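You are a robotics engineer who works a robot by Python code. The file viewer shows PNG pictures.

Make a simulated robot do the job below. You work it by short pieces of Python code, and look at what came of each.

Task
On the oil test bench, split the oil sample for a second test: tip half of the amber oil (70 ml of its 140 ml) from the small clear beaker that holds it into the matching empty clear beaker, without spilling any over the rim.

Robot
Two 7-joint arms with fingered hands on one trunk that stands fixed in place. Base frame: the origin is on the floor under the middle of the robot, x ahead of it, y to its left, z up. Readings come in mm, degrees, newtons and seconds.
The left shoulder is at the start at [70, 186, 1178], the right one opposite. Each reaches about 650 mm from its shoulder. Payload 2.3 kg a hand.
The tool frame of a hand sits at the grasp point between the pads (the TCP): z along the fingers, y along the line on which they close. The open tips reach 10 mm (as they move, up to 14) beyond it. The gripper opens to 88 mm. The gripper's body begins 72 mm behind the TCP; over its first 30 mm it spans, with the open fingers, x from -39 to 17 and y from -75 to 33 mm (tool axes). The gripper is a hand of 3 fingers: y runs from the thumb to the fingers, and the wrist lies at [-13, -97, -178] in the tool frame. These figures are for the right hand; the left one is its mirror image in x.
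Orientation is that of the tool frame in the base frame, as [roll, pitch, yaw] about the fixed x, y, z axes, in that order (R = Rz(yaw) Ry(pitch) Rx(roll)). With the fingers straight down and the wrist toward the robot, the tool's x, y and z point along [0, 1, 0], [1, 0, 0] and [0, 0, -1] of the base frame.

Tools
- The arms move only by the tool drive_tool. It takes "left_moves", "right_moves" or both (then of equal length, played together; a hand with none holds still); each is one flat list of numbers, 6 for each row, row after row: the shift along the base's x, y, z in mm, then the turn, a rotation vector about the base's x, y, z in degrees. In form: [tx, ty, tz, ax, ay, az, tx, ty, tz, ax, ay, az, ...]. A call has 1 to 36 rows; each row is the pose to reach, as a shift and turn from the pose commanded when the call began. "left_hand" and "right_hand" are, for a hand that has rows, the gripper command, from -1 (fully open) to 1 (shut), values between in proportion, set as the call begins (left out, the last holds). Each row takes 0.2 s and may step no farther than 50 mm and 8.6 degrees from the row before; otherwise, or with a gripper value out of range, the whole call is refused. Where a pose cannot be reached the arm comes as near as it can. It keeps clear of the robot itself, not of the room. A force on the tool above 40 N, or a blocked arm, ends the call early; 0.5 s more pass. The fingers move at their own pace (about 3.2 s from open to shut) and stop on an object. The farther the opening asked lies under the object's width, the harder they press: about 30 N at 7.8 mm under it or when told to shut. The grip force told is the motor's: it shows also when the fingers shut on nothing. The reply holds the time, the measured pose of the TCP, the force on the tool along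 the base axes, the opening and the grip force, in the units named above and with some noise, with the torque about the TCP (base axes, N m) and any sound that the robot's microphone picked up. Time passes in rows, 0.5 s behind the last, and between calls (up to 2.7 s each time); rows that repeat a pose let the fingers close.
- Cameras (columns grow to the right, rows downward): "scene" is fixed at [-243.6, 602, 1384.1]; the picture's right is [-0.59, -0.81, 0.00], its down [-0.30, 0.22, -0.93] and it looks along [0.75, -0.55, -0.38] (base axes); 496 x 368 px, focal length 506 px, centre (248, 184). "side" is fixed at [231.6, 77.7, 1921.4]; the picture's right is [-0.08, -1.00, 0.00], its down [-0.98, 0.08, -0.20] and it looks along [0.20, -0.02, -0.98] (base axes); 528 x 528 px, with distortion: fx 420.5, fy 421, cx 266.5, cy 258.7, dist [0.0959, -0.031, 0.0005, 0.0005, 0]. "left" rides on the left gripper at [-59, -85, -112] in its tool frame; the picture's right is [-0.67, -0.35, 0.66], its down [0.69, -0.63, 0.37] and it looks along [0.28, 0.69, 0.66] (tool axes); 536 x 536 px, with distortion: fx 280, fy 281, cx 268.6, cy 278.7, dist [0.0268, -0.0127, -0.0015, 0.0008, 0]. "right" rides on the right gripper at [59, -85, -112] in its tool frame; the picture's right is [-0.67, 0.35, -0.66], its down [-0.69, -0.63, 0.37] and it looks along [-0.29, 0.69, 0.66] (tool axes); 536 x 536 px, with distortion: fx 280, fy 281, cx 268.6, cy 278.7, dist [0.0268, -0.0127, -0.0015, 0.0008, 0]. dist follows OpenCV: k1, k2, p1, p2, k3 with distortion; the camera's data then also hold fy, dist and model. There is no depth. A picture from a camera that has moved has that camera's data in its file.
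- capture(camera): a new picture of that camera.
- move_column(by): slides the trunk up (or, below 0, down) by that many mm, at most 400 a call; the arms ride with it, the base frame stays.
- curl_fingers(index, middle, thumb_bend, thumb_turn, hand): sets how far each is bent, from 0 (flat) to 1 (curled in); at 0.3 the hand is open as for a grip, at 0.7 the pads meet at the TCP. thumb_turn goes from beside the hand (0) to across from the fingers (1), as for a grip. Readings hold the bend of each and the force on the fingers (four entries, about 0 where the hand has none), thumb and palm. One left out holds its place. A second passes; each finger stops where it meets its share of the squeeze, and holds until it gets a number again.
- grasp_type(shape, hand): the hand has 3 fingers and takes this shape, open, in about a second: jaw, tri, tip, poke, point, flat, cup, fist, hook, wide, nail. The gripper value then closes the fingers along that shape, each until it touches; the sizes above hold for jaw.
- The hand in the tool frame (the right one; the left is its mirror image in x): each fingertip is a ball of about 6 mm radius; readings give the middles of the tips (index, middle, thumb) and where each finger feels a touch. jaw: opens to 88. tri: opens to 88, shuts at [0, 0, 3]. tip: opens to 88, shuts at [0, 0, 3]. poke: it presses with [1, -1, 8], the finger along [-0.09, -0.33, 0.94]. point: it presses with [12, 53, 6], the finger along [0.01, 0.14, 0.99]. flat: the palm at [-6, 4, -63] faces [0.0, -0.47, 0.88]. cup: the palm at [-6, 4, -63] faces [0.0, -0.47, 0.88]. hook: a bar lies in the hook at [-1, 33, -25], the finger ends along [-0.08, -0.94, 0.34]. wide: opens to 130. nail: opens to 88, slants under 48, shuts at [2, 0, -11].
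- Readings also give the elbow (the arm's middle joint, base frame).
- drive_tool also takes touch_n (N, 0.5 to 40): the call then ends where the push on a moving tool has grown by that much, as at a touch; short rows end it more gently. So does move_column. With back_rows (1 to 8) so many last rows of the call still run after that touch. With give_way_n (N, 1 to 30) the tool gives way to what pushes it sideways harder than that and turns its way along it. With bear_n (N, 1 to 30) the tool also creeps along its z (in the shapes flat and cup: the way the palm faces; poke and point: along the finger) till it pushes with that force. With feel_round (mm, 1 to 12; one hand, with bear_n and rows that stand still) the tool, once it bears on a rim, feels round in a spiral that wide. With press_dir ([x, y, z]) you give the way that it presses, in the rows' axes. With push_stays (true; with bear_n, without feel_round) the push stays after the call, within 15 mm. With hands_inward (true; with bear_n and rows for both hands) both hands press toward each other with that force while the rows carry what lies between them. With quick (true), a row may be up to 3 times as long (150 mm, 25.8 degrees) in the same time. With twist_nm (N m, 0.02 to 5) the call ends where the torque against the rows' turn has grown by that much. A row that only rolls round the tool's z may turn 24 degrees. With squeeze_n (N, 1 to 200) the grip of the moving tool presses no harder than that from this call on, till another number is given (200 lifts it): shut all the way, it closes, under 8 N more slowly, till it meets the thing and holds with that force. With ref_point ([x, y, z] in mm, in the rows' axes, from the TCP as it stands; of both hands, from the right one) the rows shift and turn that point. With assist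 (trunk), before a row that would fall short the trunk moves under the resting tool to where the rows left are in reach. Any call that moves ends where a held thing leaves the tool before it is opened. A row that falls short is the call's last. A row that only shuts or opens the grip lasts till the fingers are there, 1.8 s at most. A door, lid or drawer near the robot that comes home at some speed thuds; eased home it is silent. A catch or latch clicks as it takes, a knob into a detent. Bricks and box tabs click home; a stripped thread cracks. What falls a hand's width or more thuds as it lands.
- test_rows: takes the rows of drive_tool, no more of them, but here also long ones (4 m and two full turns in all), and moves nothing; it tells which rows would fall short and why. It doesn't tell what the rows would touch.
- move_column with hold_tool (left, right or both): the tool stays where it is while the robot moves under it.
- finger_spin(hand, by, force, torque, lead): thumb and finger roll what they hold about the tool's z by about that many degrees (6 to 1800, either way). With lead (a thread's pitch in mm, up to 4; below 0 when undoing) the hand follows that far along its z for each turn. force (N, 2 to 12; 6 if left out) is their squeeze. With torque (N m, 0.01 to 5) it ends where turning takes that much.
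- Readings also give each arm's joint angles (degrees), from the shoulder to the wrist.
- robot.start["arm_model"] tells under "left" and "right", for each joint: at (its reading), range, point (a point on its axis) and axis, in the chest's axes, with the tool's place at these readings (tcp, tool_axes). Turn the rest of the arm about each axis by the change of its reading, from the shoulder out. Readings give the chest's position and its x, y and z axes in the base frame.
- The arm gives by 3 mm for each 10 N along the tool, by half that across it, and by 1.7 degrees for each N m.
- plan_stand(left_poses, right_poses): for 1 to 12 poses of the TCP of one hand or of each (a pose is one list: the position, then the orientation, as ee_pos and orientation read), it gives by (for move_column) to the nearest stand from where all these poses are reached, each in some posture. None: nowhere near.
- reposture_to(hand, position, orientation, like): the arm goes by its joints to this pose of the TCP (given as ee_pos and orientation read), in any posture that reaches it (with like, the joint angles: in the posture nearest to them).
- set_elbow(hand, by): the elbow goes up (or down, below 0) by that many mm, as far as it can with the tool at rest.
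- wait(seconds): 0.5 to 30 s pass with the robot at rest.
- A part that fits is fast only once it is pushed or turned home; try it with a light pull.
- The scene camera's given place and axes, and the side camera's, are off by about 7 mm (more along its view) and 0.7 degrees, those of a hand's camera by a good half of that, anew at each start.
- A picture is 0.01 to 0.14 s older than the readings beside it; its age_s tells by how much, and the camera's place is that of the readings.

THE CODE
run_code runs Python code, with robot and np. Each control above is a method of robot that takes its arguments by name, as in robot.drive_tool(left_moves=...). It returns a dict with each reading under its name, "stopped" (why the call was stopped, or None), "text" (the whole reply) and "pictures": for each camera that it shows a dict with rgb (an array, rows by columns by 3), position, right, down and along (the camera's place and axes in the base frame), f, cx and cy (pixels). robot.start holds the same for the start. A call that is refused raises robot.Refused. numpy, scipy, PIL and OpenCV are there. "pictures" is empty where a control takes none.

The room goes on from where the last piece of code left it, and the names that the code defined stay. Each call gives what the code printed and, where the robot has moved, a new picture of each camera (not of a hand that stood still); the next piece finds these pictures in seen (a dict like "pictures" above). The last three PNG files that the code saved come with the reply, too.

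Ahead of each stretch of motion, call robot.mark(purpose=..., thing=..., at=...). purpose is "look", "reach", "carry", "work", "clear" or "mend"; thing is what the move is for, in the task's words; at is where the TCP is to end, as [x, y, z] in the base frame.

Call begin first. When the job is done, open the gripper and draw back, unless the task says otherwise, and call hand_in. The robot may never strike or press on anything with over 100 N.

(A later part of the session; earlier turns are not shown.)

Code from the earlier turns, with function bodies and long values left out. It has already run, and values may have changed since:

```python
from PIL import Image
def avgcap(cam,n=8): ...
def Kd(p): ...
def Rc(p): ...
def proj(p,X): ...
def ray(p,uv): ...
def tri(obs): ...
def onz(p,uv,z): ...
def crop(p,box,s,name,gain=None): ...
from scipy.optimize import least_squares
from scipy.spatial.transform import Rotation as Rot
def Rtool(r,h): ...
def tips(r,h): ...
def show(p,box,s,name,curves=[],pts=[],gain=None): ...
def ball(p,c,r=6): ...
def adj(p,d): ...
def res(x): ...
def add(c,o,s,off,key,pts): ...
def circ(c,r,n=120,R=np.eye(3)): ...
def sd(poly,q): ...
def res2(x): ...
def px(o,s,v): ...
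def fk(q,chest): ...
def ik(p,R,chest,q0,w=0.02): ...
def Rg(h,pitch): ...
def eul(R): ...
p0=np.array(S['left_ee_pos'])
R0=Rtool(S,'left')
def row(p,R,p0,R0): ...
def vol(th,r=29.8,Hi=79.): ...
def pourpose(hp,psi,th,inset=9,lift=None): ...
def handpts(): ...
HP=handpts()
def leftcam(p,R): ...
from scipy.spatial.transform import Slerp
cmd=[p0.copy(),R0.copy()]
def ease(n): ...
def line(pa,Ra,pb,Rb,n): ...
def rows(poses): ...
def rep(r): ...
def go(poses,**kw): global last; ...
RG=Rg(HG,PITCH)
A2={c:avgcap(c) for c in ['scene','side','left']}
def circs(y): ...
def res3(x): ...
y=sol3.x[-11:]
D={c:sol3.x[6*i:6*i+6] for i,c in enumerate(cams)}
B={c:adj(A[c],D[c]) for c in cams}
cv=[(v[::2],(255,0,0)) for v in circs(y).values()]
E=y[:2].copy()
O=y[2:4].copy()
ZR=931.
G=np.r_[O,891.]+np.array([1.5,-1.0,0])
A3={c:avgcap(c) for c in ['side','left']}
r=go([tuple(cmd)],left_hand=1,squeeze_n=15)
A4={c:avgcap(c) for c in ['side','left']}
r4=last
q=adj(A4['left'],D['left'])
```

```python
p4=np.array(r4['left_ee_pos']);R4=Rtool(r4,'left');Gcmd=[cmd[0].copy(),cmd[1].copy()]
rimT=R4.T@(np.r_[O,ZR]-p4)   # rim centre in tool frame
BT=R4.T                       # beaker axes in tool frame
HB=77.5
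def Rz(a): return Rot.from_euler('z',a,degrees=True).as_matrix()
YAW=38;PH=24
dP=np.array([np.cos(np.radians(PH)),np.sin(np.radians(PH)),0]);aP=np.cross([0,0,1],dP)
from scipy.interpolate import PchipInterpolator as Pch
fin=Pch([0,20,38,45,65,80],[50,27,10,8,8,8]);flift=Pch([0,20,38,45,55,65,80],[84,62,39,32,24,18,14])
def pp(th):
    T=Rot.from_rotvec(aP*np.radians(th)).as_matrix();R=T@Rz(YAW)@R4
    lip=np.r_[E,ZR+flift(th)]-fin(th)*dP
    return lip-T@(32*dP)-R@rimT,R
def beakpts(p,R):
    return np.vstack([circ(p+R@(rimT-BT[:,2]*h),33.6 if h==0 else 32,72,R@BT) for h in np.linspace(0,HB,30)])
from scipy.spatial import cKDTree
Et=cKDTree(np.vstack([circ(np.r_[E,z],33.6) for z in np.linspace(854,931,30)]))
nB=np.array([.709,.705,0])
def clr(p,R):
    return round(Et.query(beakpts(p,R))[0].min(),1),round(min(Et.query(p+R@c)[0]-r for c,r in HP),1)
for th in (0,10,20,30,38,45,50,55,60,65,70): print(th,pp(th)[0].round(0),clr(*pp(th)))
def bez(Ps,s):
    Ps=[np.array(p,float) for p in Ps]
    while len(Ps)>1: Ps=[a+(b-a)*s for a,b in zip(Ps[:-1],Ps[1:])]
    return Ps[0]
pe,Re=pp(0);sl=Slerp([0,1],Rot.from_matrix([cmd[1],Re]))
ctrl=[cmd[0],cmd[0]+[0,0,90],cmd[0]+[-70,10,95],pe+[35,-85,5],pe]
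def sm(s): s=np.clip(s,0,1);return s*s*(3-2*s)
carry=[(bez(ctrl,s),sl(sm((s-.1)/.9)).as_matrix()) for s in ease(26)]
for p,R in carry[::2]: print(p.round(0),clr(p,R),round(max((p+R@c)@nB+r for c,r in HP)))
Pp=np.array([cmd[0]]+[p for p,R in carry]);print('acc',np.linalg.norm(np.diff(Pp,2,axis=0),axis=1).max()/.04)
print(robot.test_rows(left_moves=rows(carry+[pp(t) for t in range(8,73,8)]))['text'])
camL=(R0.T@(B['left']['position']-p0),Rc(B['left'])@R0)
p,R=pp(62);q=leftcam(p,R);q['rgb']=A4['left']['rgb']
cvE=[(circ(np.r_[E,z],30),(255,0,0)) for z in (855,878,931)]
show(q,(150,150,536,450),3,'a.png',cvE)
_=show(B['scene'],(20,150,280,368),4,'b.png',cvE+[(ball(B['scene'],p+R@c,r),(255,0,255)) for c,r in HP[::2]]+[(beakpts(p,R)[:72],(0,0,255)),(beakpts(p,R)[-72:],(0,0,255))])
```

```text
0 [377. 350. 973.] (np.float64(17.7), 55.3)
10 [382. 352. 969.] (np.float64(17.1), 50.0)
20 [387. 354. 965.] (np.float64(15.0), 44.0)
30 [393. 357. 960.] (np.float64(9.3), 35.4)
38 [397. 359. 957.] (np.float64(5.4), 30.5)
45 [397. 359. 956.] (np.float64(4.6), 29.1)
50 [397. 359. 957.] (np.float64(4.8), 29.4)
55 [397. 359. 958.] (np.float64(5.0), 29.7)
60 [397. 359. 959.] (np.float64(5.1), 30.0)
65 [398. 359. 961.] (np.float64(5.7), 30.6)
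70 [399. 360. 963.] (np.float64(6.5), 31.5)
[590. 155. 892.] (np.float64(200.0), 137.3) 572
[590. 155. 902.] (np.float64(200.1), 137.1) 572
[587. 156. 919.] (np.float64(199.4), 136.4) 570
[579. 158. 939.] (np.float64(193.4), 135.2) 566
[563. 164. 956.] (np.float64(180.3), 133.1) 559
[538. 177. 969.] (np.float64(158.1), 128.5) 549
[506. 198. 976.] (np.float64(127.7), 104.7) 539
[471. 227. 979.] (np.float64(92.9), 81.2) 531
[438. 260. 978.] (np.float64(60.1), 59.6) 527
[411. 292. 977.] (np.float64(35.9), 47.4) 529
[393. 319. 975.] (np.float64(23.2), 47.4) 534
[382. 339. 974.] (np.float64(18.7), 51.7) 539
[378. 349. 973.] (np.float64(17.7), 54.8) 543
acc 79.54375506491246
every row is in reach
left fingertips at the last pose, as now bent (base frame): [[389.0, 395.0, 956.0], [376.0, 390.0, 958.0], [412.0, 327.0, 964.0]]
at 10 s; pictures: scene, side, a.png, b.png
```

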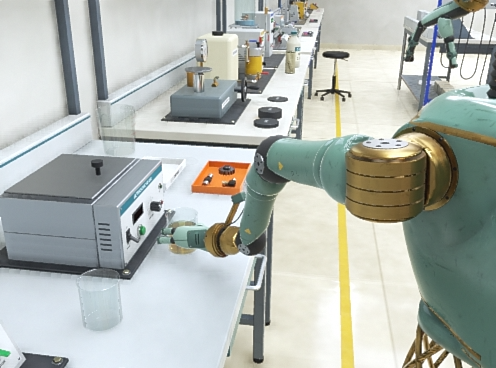

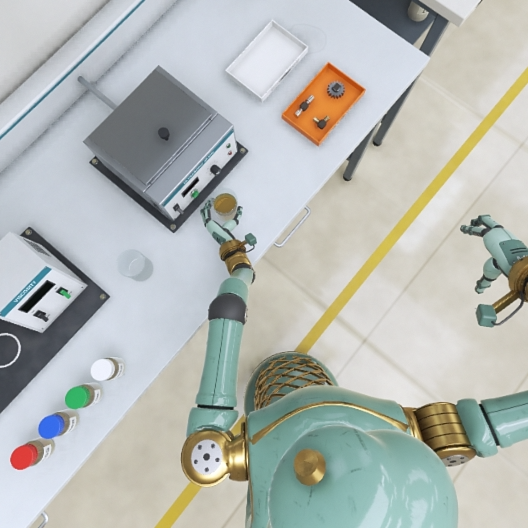

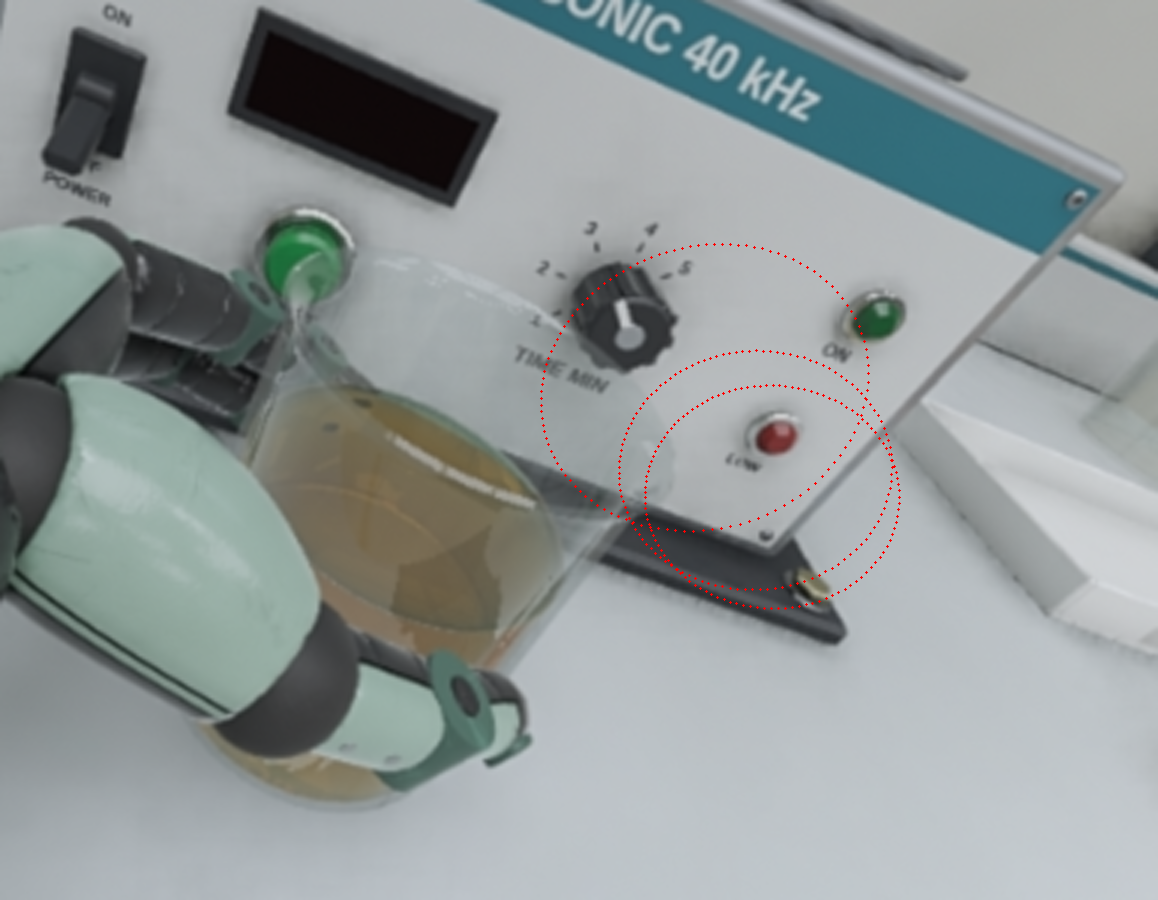

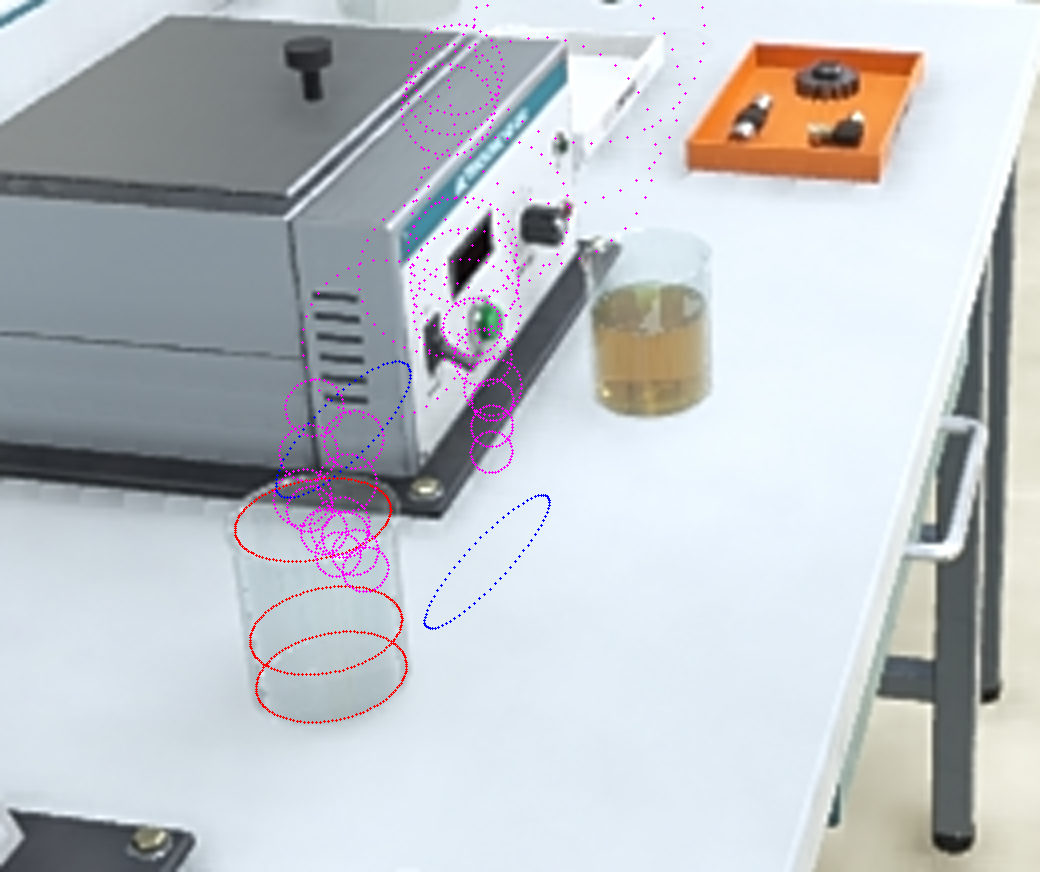

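```python
robot.mark(purpose='carry',thing='small clear beaker with the amber oil',at=pe.tolist())
r=go(carry)
def look(n=4):
    return {c:adj(avgcap(c,n),D[c]) for c in ['scene','side','left']}
def held(r):
    p=np.array(r['left_ee_pos']);R=Rtool(r,'left');ax=R@BT[:,2]
    print('tilt',np.degrees(np.arccos(ax[2])).round(2),'pos err',(p-cmd[0]).round(1))
    return [(circ(p+R@rimT,33.6,60,R@BT),(0,0,255)),(circ(p+R@rimT-76.5*ax,31.7,60,R@BT),(0,0,255))]
cvE=[(circ(np.r_[E,z],rr,60),(255,0,0)) for z,rr in ((854.4,31.7),(931,33.6))]
V=look();h=held(r)
show(V['left'],(180,180,480,450),4,'a.png',cvE+h,[],(60,210))
_=show(V['scene'],(50,200,200,345),7,'b.png',cvE+h)
```

```text
stopped None t 15.2
  left_ee_pos [375.0, 350.8, 972.5]
  left_orientation [179.2, 67.7, -162.6]
  left_wrist_force [-1.0, -0.7, -2.0]
  left_ft_torque [-0.04, -0.03, 0.0]
  left_grip_width 58.4
  left_gripper_force 15.0
  left_shape jaw
  left_bend [0.43, 0.43, 0.45, 0.99]
  left_finger forces [9.2, 5.7, 0.1, 0.0, 14.7, 0.0]
  left_fingertips [[-5.3, 36.3, 4.2], [8.8, 36.0, 3.6], [-0.2, -35.7, 3.0]]
  left_touch [[-4.8, 32.2, 3.3], [8.4, 31.7, 2.8], [-0.1, -32.1, 2.5]]
  left_joint angles [110.2, 6.5, -2.4, 130.1, 47.6, 85.9, 91.5]
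  left_elbow [291.0, 212.5, 1237.5]
  left joints allow a turn about the tool's z of [250.0, -110.0]
  chest position [4.3, -0.6, 1178.5]
tilt 0.15 pos err [-2.2  0.8 -0.9]
at 15 s; pictures: scene, left, side, a.png, b.png
```

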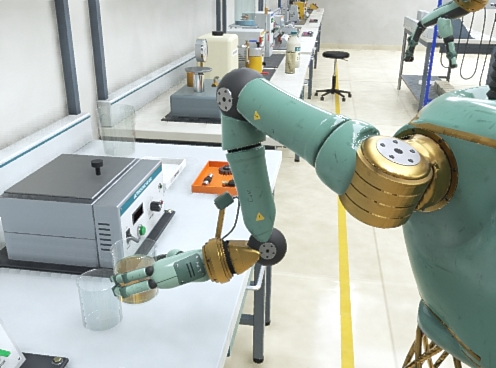

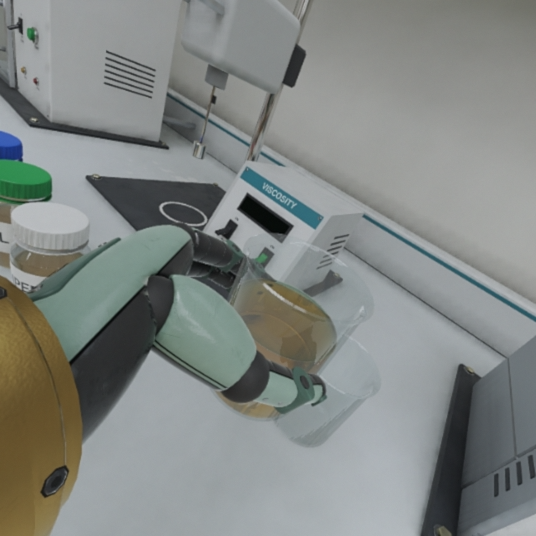

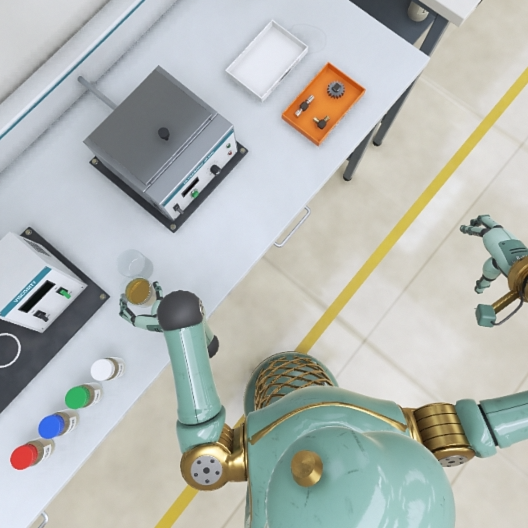

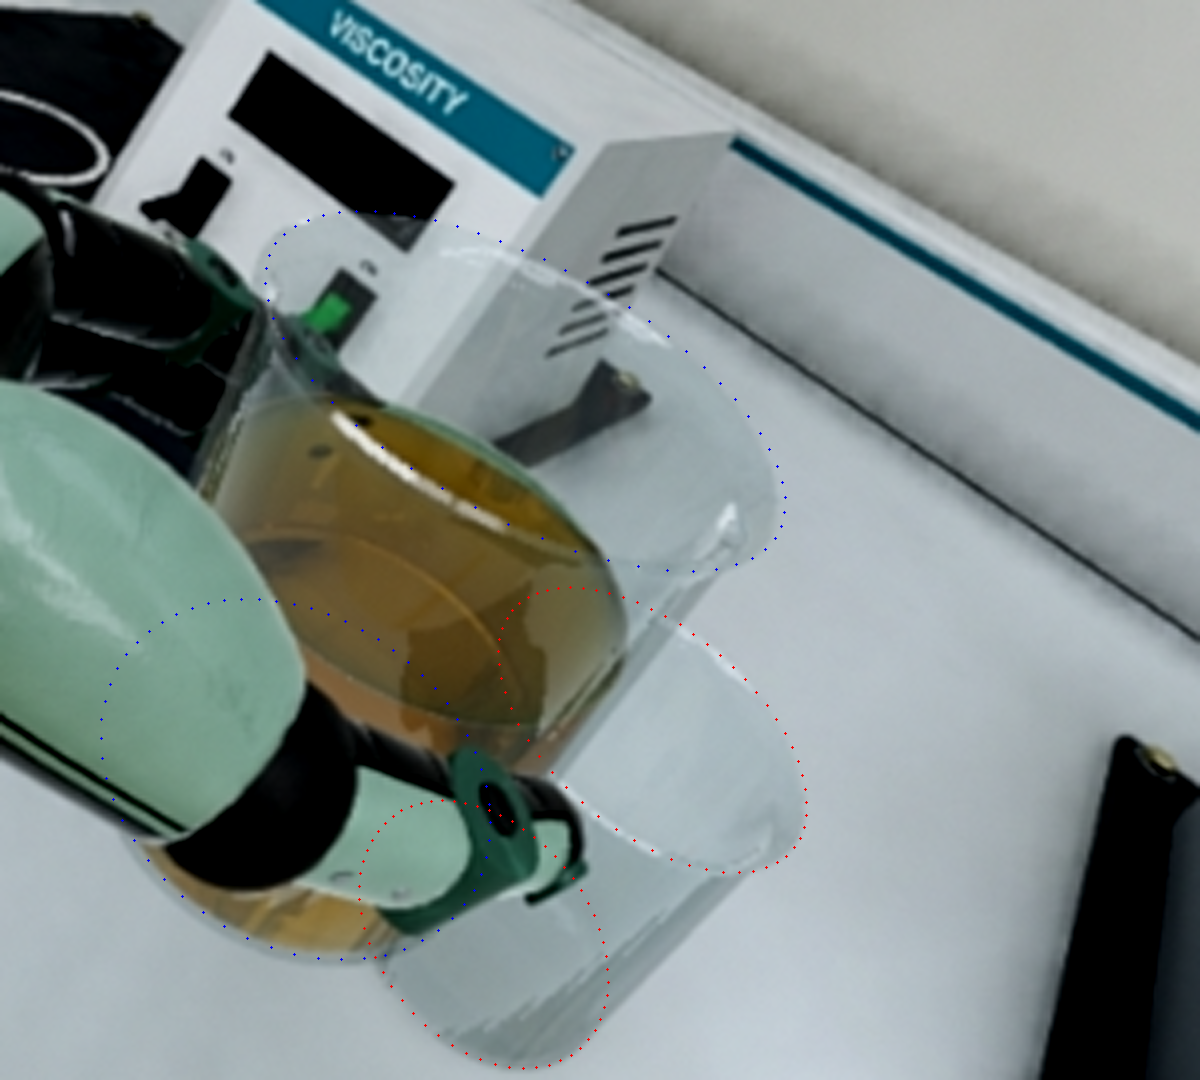

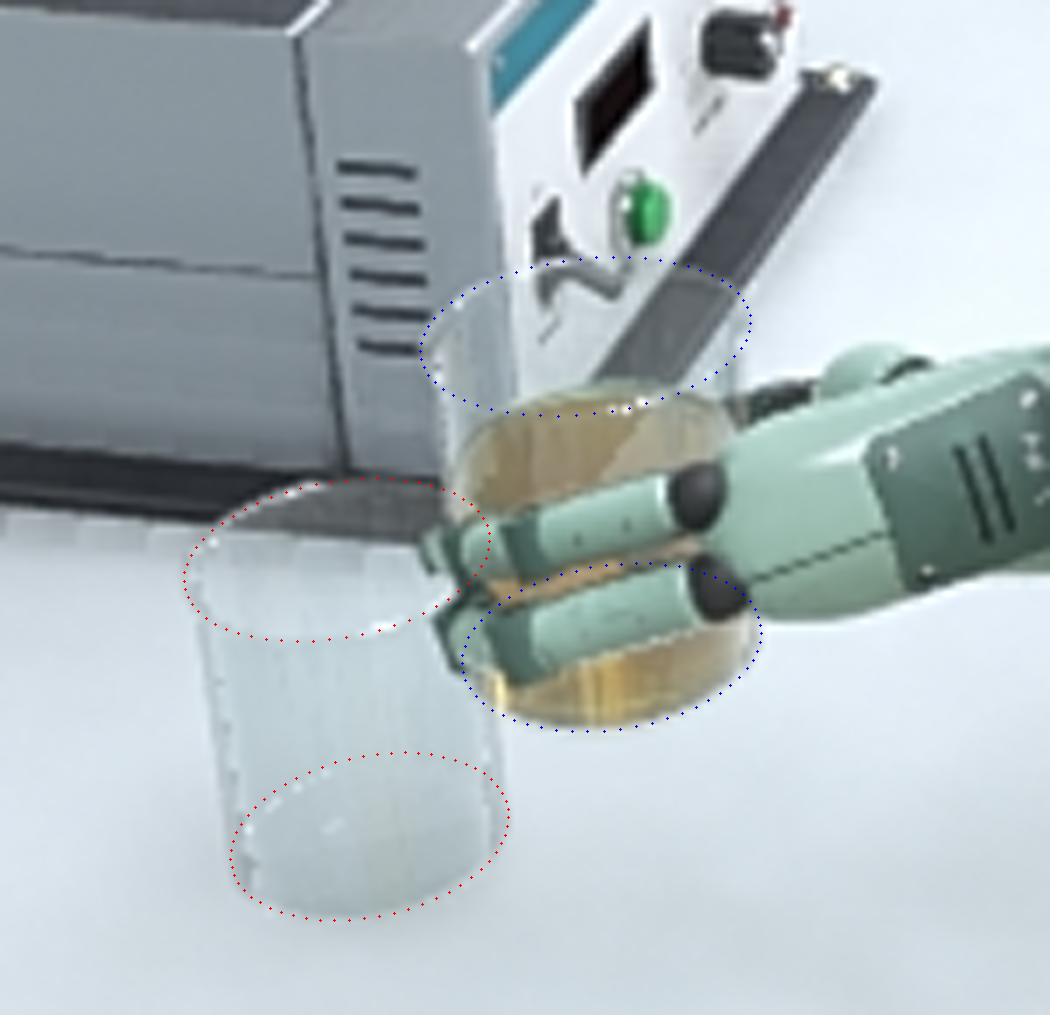

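```python
OFF=np.array([1.5,-0.8,2.5])
def pc(th):
    p,R=pp(th);return p+OFF*sm(th/20),R
TH=0
def tilt(th,n,hold=0,**kw):
    global TH
    r=go([pc(TH+(th-TH)*s) for s in ease(n)]+[pc(th)]*hold,**kw);TH=th;return r
robot.mark(purpose='work',thing='tip half of the amber oil into the empty clear beaker',at=pc(62)[0].tolist())
r=tilt(39,14)
V=look();h=held(r)
show(V['left'],(180,180,480,450),4,'a.png',cvE+h,[],(60,210))
_=show(V['scene'],(50,200,200,345),7,'b.png',cvE+h)
```

```text
stopped None t 18.8
  left_ee_pos [397.6, 358.1, 959.0]
  left_orientation [-176.0, 29.0, -158.8]
  left_wrist_force [-0.1, 0.4, -1.6]
  left_ft_torque [0.01, -0.01, 0.0]
  left_grip_width 58.4
  left_gripper_force 15.5
  left_shape jaw
  left_bend [0.43, 0.43, 0.45, 0.99]
  left_finger forces [9.1, 5.7, 0.0, 0.0, 14.5, 0.0]
  left_fingertips [[-5.3, 36.3, 4.2], [8.8, 36.0, 3.6], [-0.2, -35.7, 3.0]]
  left_touch [[-4.9, 31.8, 3.4], [9.3, 32.7, 3.2], [-0.6, -31.3, 3.4]]
  left_joint angles [131.8, 6.8, -10.3, 115.9, 80.1, 34.7, 23.6]
  left_elbow [255.5, 214.0, 1310.3]
  left joints allow a turn about the tool's z of [310.0, -180.0]
  chest position [4.5, -0.4, 1178.6]
tilt 38.89 pos err [-0.7  0.2 -0.4]
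at 19 s; pictures: scene, left, side, a.png, b.png
```

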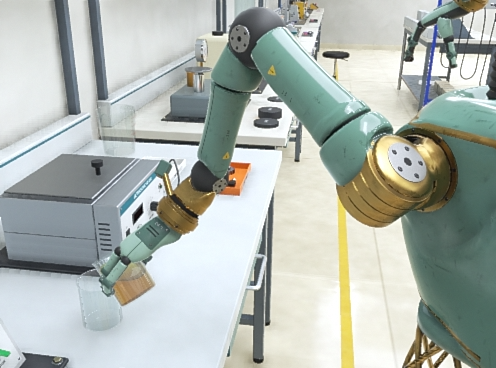

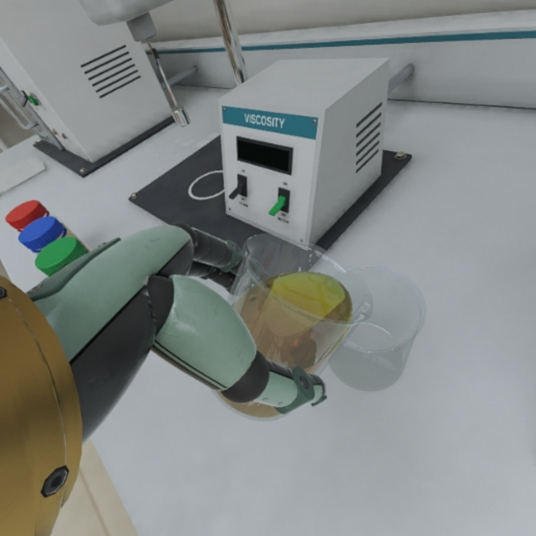

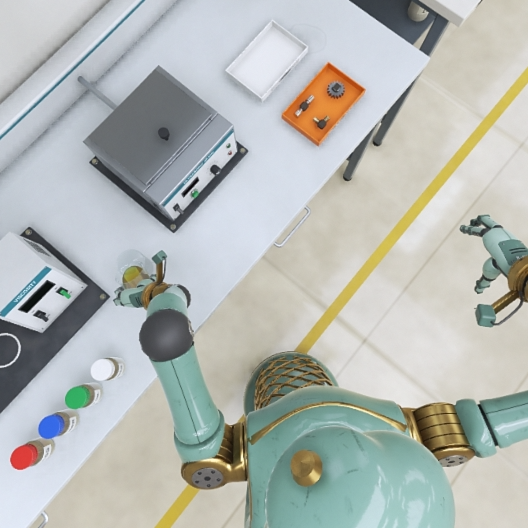

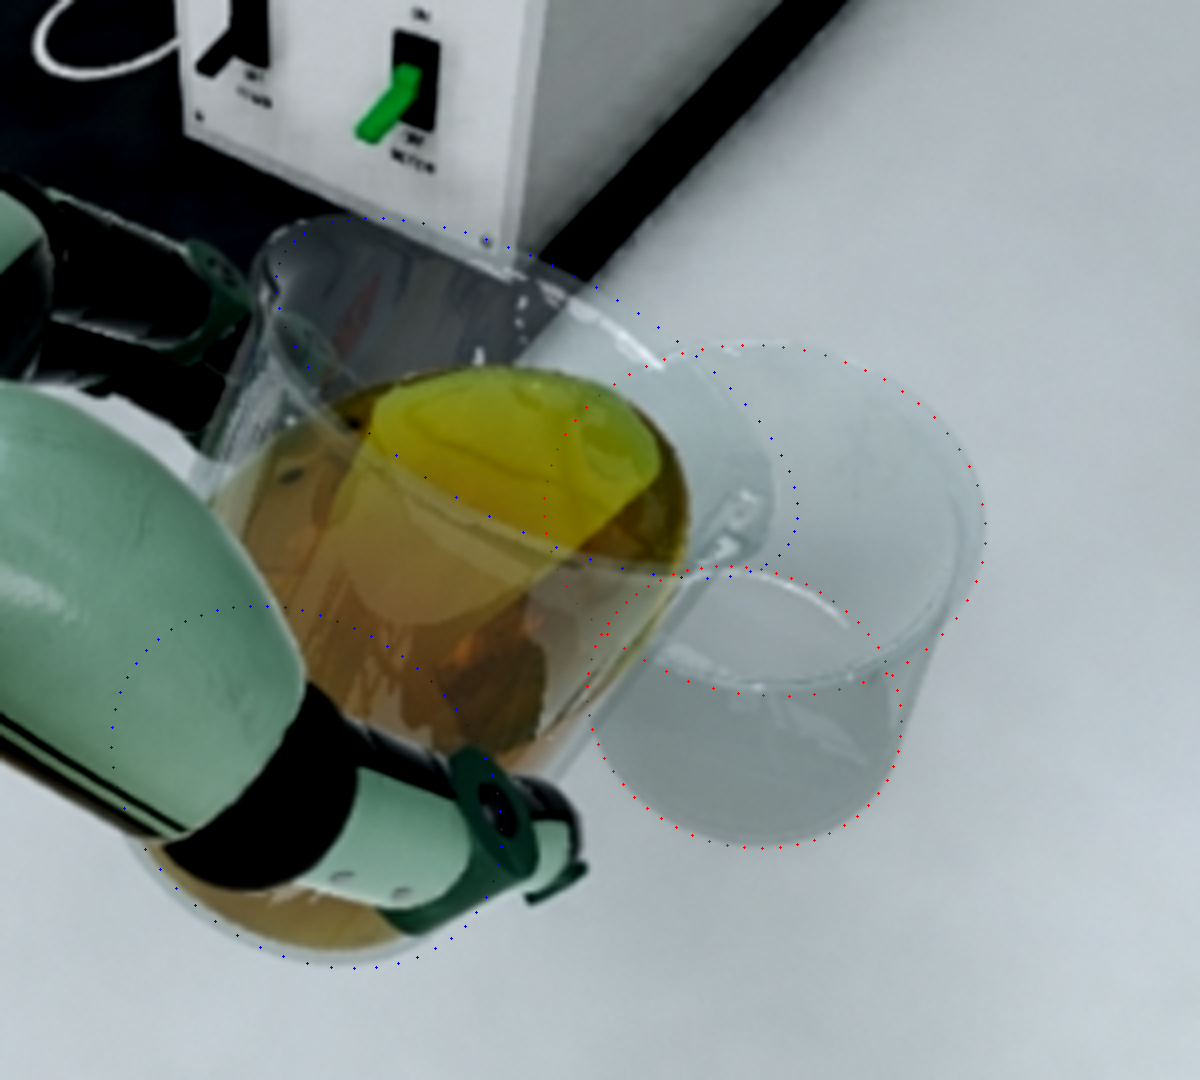

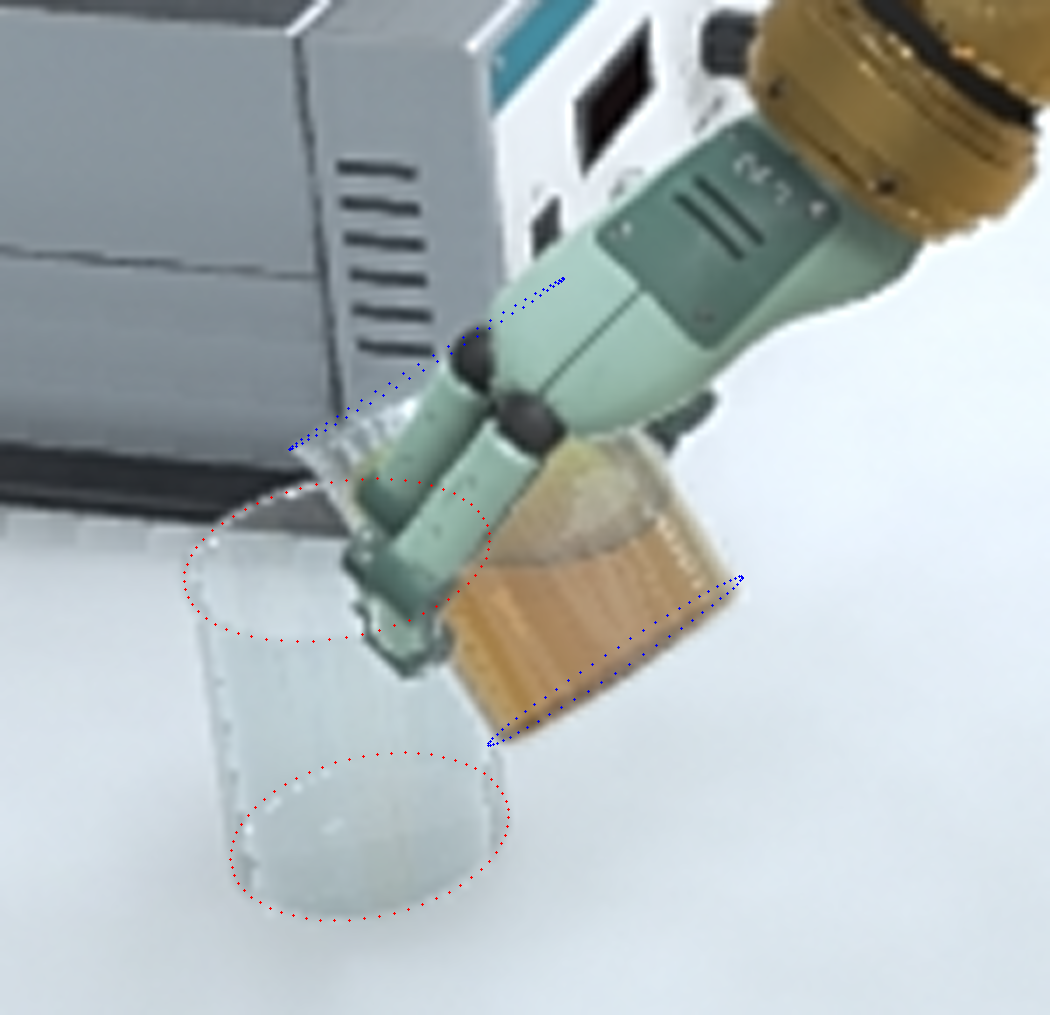

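```python
qT=leftcam(np.zeros(3),np.eye(3))
def inhand(pts,o=(180,180),s=4):
    uv=[px(o,s,v) for v in pts]
    def mdl(x):
        Rr=Rot.from_rotvec(np.radians([0,x[0],x[1]])).as_matrix();c=np.array([0,0,3.]);return c+Rr@(rimT-c),Rr@BT
    def f(x):
        c,Bm=mdl(x);pl=proj(qT,circ(c,33.6,120,Bm));return [sd(pl,u) for u in uv]
    s_=least_squares(f,[0,0.]);return s_.x,np.std(s_.fun),mdl(s_.x)
x,e,(c_,B_)=inhand([(340,214),(280,232),(252,275),(420,222),(520,258),(600,300),(690,365),(750,430),(775,500),(765,545),(720,572)])
print(x,e,np.degrees(np.arccos((Rtool(last,'left')@B_)[2,2])))
ims=[]
for im in (A4['left']['rgb'],V['left']['rgb']):
    qT['rgb']=im;ims.append(show(qT,(210,220,390,430),4,None,[(circ(rimT,33.6,60,BT),(0,0,255)),(circ(rimT-76.5*BT[:,2],31.7,60,BT),(0,0,255)),(circ(c_,33.6,60,B_),(255,0,0)),(circ(c_-76.5*B_[:,2],31.7,60,B_),(255,0,0))],[],(60,210)))
Image.fromarray(np.hstack(ims)).save('a.png')
def toolfromcam(q):
    R=Rc(q).T@camL[1];return q['position']-R@camL[0],R
p_,R_=toolfromcam(V['left']);print(p_,eul(R_),cmd[0])
print([(t,round(float(vol(t,30.3,77.3)),1)) for t in range(42,68,2)])
```

```text
[-2.326792   -0.84685137] 2.4695079221220317 36.66553921214171
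[397.66798969 358.48235223 959.9997127 ] [-176.17875895   28.9556581  -158.99372918] [398.30565882 357.91607134 959.44422613]
[(42, 144.3), (44, 138.6), (46, 132.4), (48, 125.9), (50, 118.8), (52, 111.1), (54, 102.9), (56, 94.6), (58, 86.5), (60, 78.5), (62, 70.7), (64, 63.3), (66, 56.1)]
at 19 s; pictures: a.png
```

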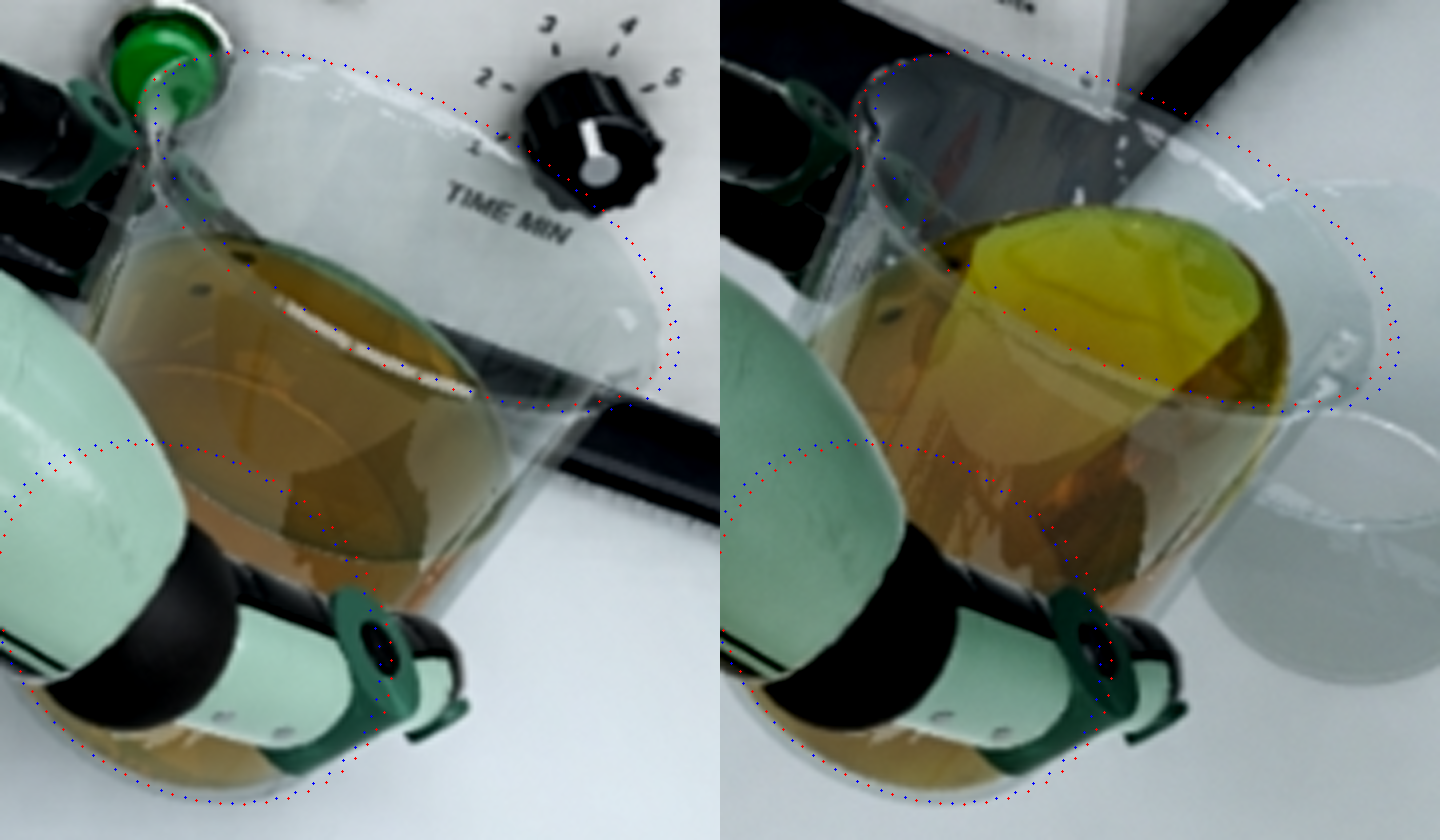

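```python
q4=adj(A4['left'],D['left']);camL=(R4.T@(q4['position']-p4),Rc(q4)@R4);qT=leftcam(np.zeros(3),np.eye(3))
x,e,(c_,B_)=inhand([(340,214),(280,232),(252,275),(420,222),(520,258),(600,300),(690,365),(750,430),(775,500),(765,545),(720,572)])
print(x,e,np.degrees(np.arccos((Rtool(last,'left')@B_)[2,2])))
ims=[]
for im in (A4['left']['rgb'],V['left']['rgb']):
    qT['rgb']=im;ims.append(show(qT,(210,220,390,430),4,None,[(circ(rimT,33.6,60,BT),(0,0,255)),(circ(rimT-76.5*BT[:,2],31.7,60,BT),(0,0,255)),(circ(c_,33.6,60,B_),(255,0,0)),(circ(c_-76.5*B_[:,2],31.7,60,B_),(255,0,0))],[],(60,210)))
Image.fromarray(np.hstack(ims)).save('a.png')
```

```text
[-0.79435395  0.36231599] 1.1494042837840512 38.06966694129015
at 19 s; pictures: a.png
```

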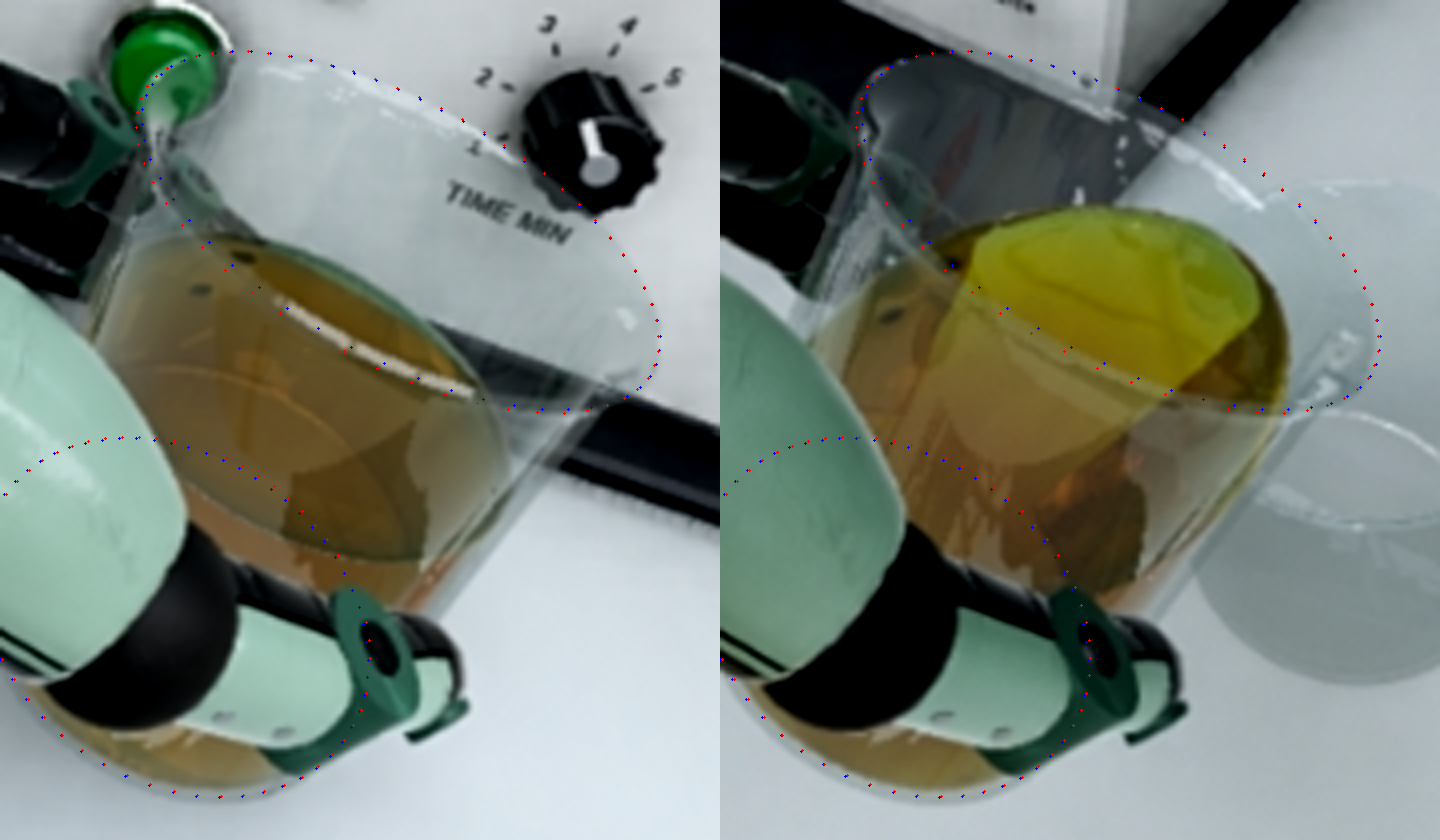

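```python
r=tilt(58,18)
V=look();h=held(r)
lv=[(circ(np.r_[E,z],29.7,60),c) for z,c in ((878.3,(0,160,0)),)]
show(V['left'],(230,200,480,420),5,'a.png',cvE+h+lv,[],(60,210))
_=show(V['scene'],(60,240,170,340),10,'b.png',cvE+h+lv)
```

```text
stopped None t 23.0
  left_ee_pos [397.0, 359.2, 959.5]
  left_orientation [-174.9, 10.1, -158.4]
  left_wrist_force [0.1, 0.4, -2.0]
  left_ft_torque [0.01, -0.02, 0.0]
  left_grip_width 58.4
  left_gripper_force 14.8
  left_shape jaw
  left_bend [0.43, 0.43, 0.45, 0.99]
  left_finger forces [9.1, 5.6, 0.1, 0.0, 14.5, 0.1]
  left_fingertips [[-5.3, 36.3, 4.2], [8.8, 36.0, 3.6], [-0.2, -35.7, 3.0]]
  left_touch [[-5.2, 32.4, 2.3], [9.1, 31.9, 3.3], [-0.7, -32.0, 2.9]]
  left_joint angles [132.2, 20.1, -1.5, 98.2, 112.2, 49.4, -27.6]
  left_elbow [246.6, 263.0, 1305.8]
  left joints allow a turn about the tool's z of [120.0, -200.0]
  chest position [4.6, -0.1, 1178.6]
tilt 57.82 pos err [-1.8  1.1 -1.3]
at 27 s; pictures: scene, left, side, a.png, b.png
```

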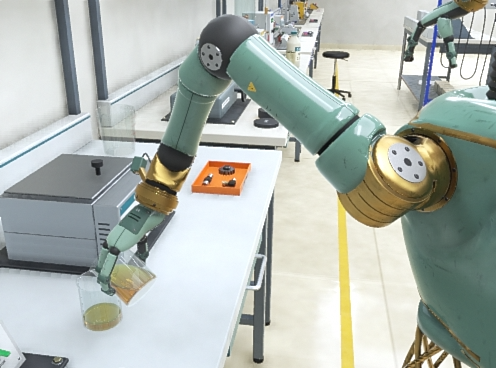

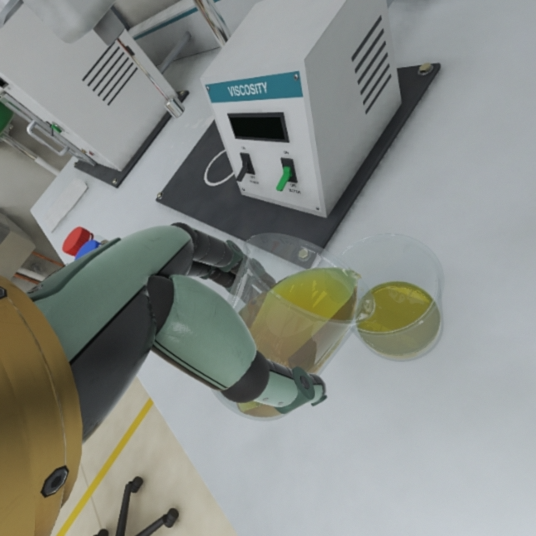

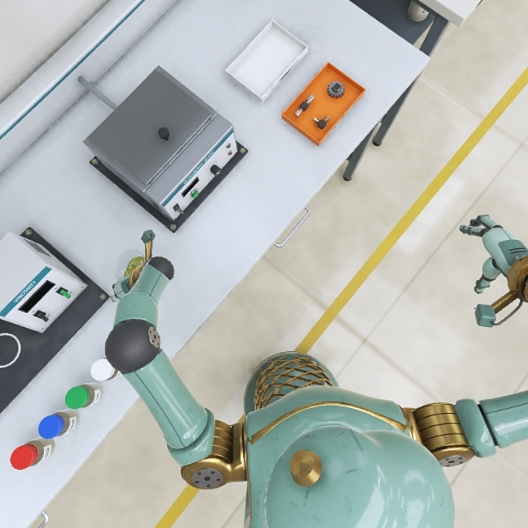

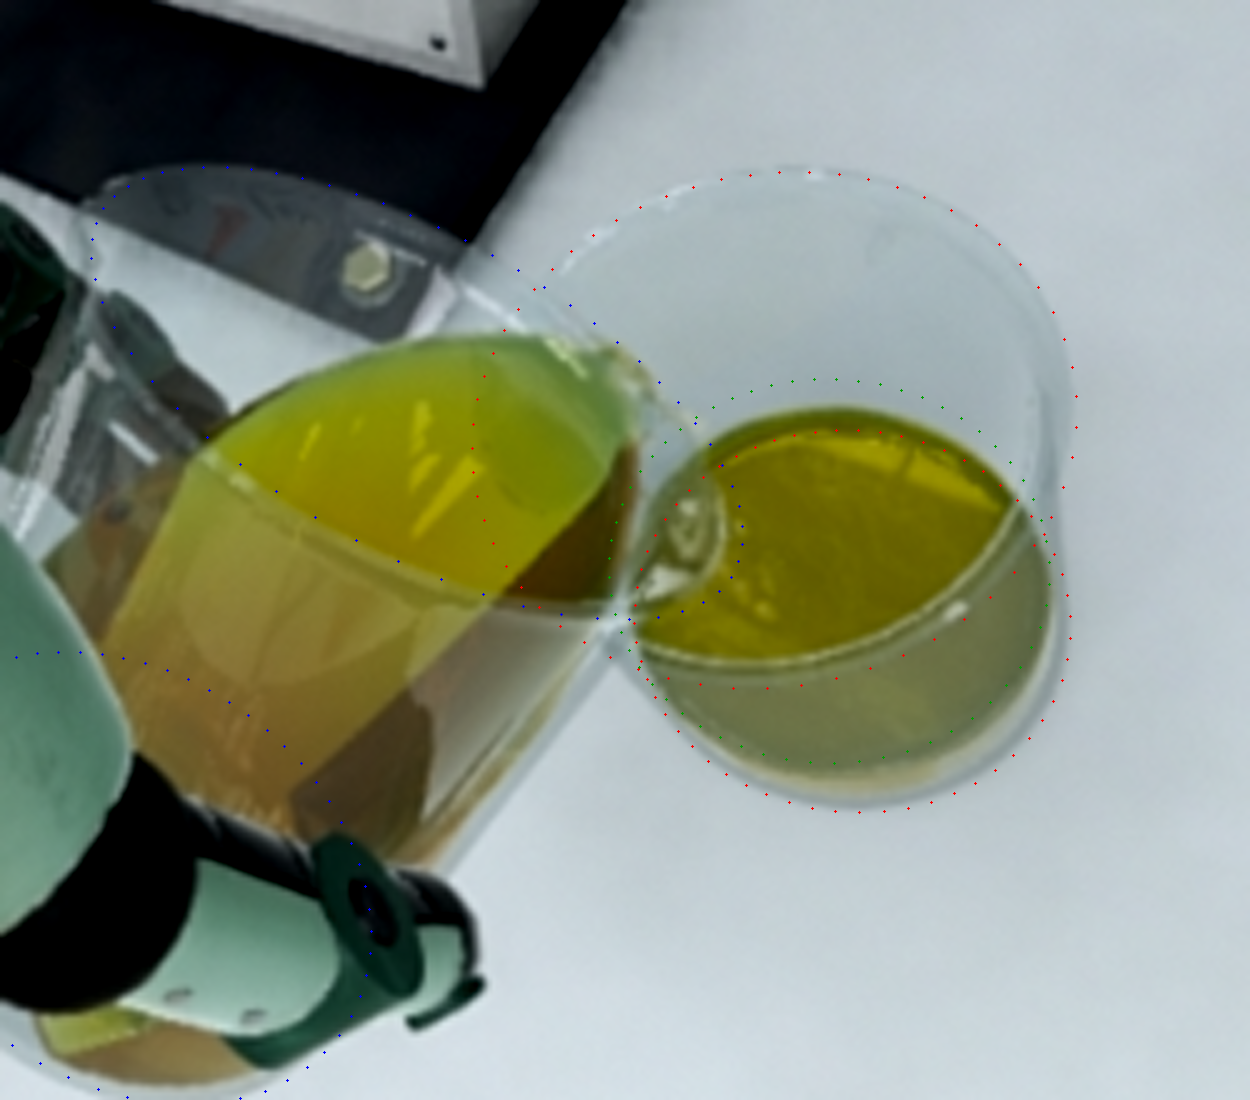

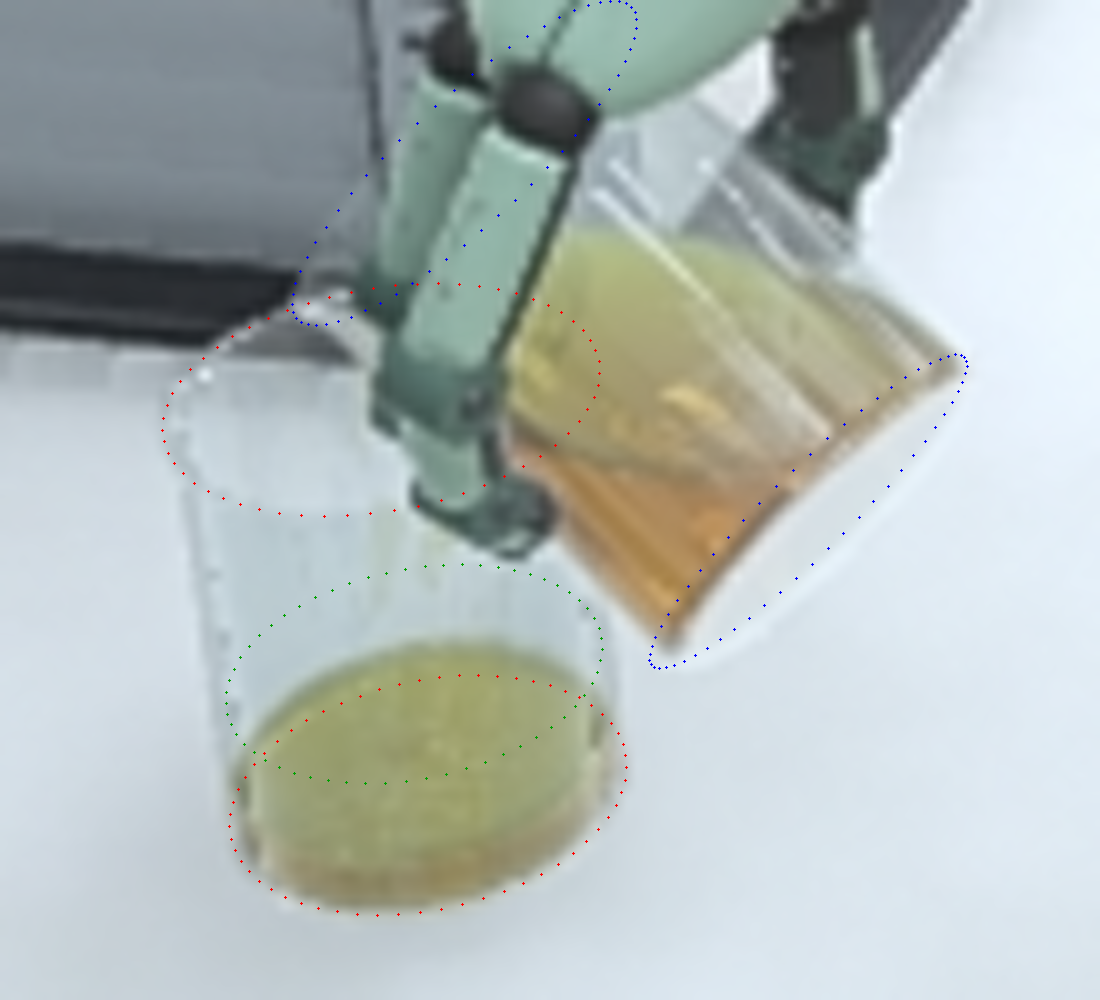

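```python
from scipy.ndimage import map_coordinates
def level(p,cen,rl=29.7,zr=(850,915),half=35,verbose=False):
    # far edge of the oil surface: where the yellow ends, going up the far wall
    a=np.array(p['rgb'],float);yel=(a[...,0]+a[...,1])/2-a[...,2]
    v=cen-p['position'][:2];a0=np.arctan2(v[1],v[0]);t=a0+np.radians(np.linspace(-half,half,25))
    zs=np.arange(zr[0],zr[1],.2);pr=[]
    for z in zs:
        uv=proj(p,np.c_[cen[0]+rl*np.cos(t),cen[1]+rl*np.sin(t),0*t+z]);pr.append(map_coordinates(yel,[uv[:,1]-.5,uv[:,0]-.5],order=1).mean())
    pr=np.array(pr);g=np.convolve(np.gradient(pr),np.ones(11)/11,'same');i=g.argmin()
    lo,hi=pr[min(i+25,len(pr)-1)],pr[max(i-25,0)];m=(lo+hi)/2
    j=max(i-25,0)+np.argmax(pr[max(i-25,0):]<m)
    return round(zs[j-1]+.2*(pr[j-1]-m)/(pr[j-1]-pr[j]),2)
print('start O',level(B['scene'],O,zr=(880,925)),level(adj(A2['left'],D['left']),O,zr=(880,925)))
print('before',level(V['scene'],E),level(V['left'],E))
V=look();print('now',level(V['scene'],E),level(V['left'],E))
show(V['left'],(230,200,480,420),5,'a.png',cvE+lv,[],(60,210))
_=show(V['scene'],(60,240,170,340),10,'b.png',cvE+h+lv)
```

```text
start O 899.35 901.18
before 861.89 867.57
now 866.01 868.81
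at 33 s; pictures: a.png, b.png
```

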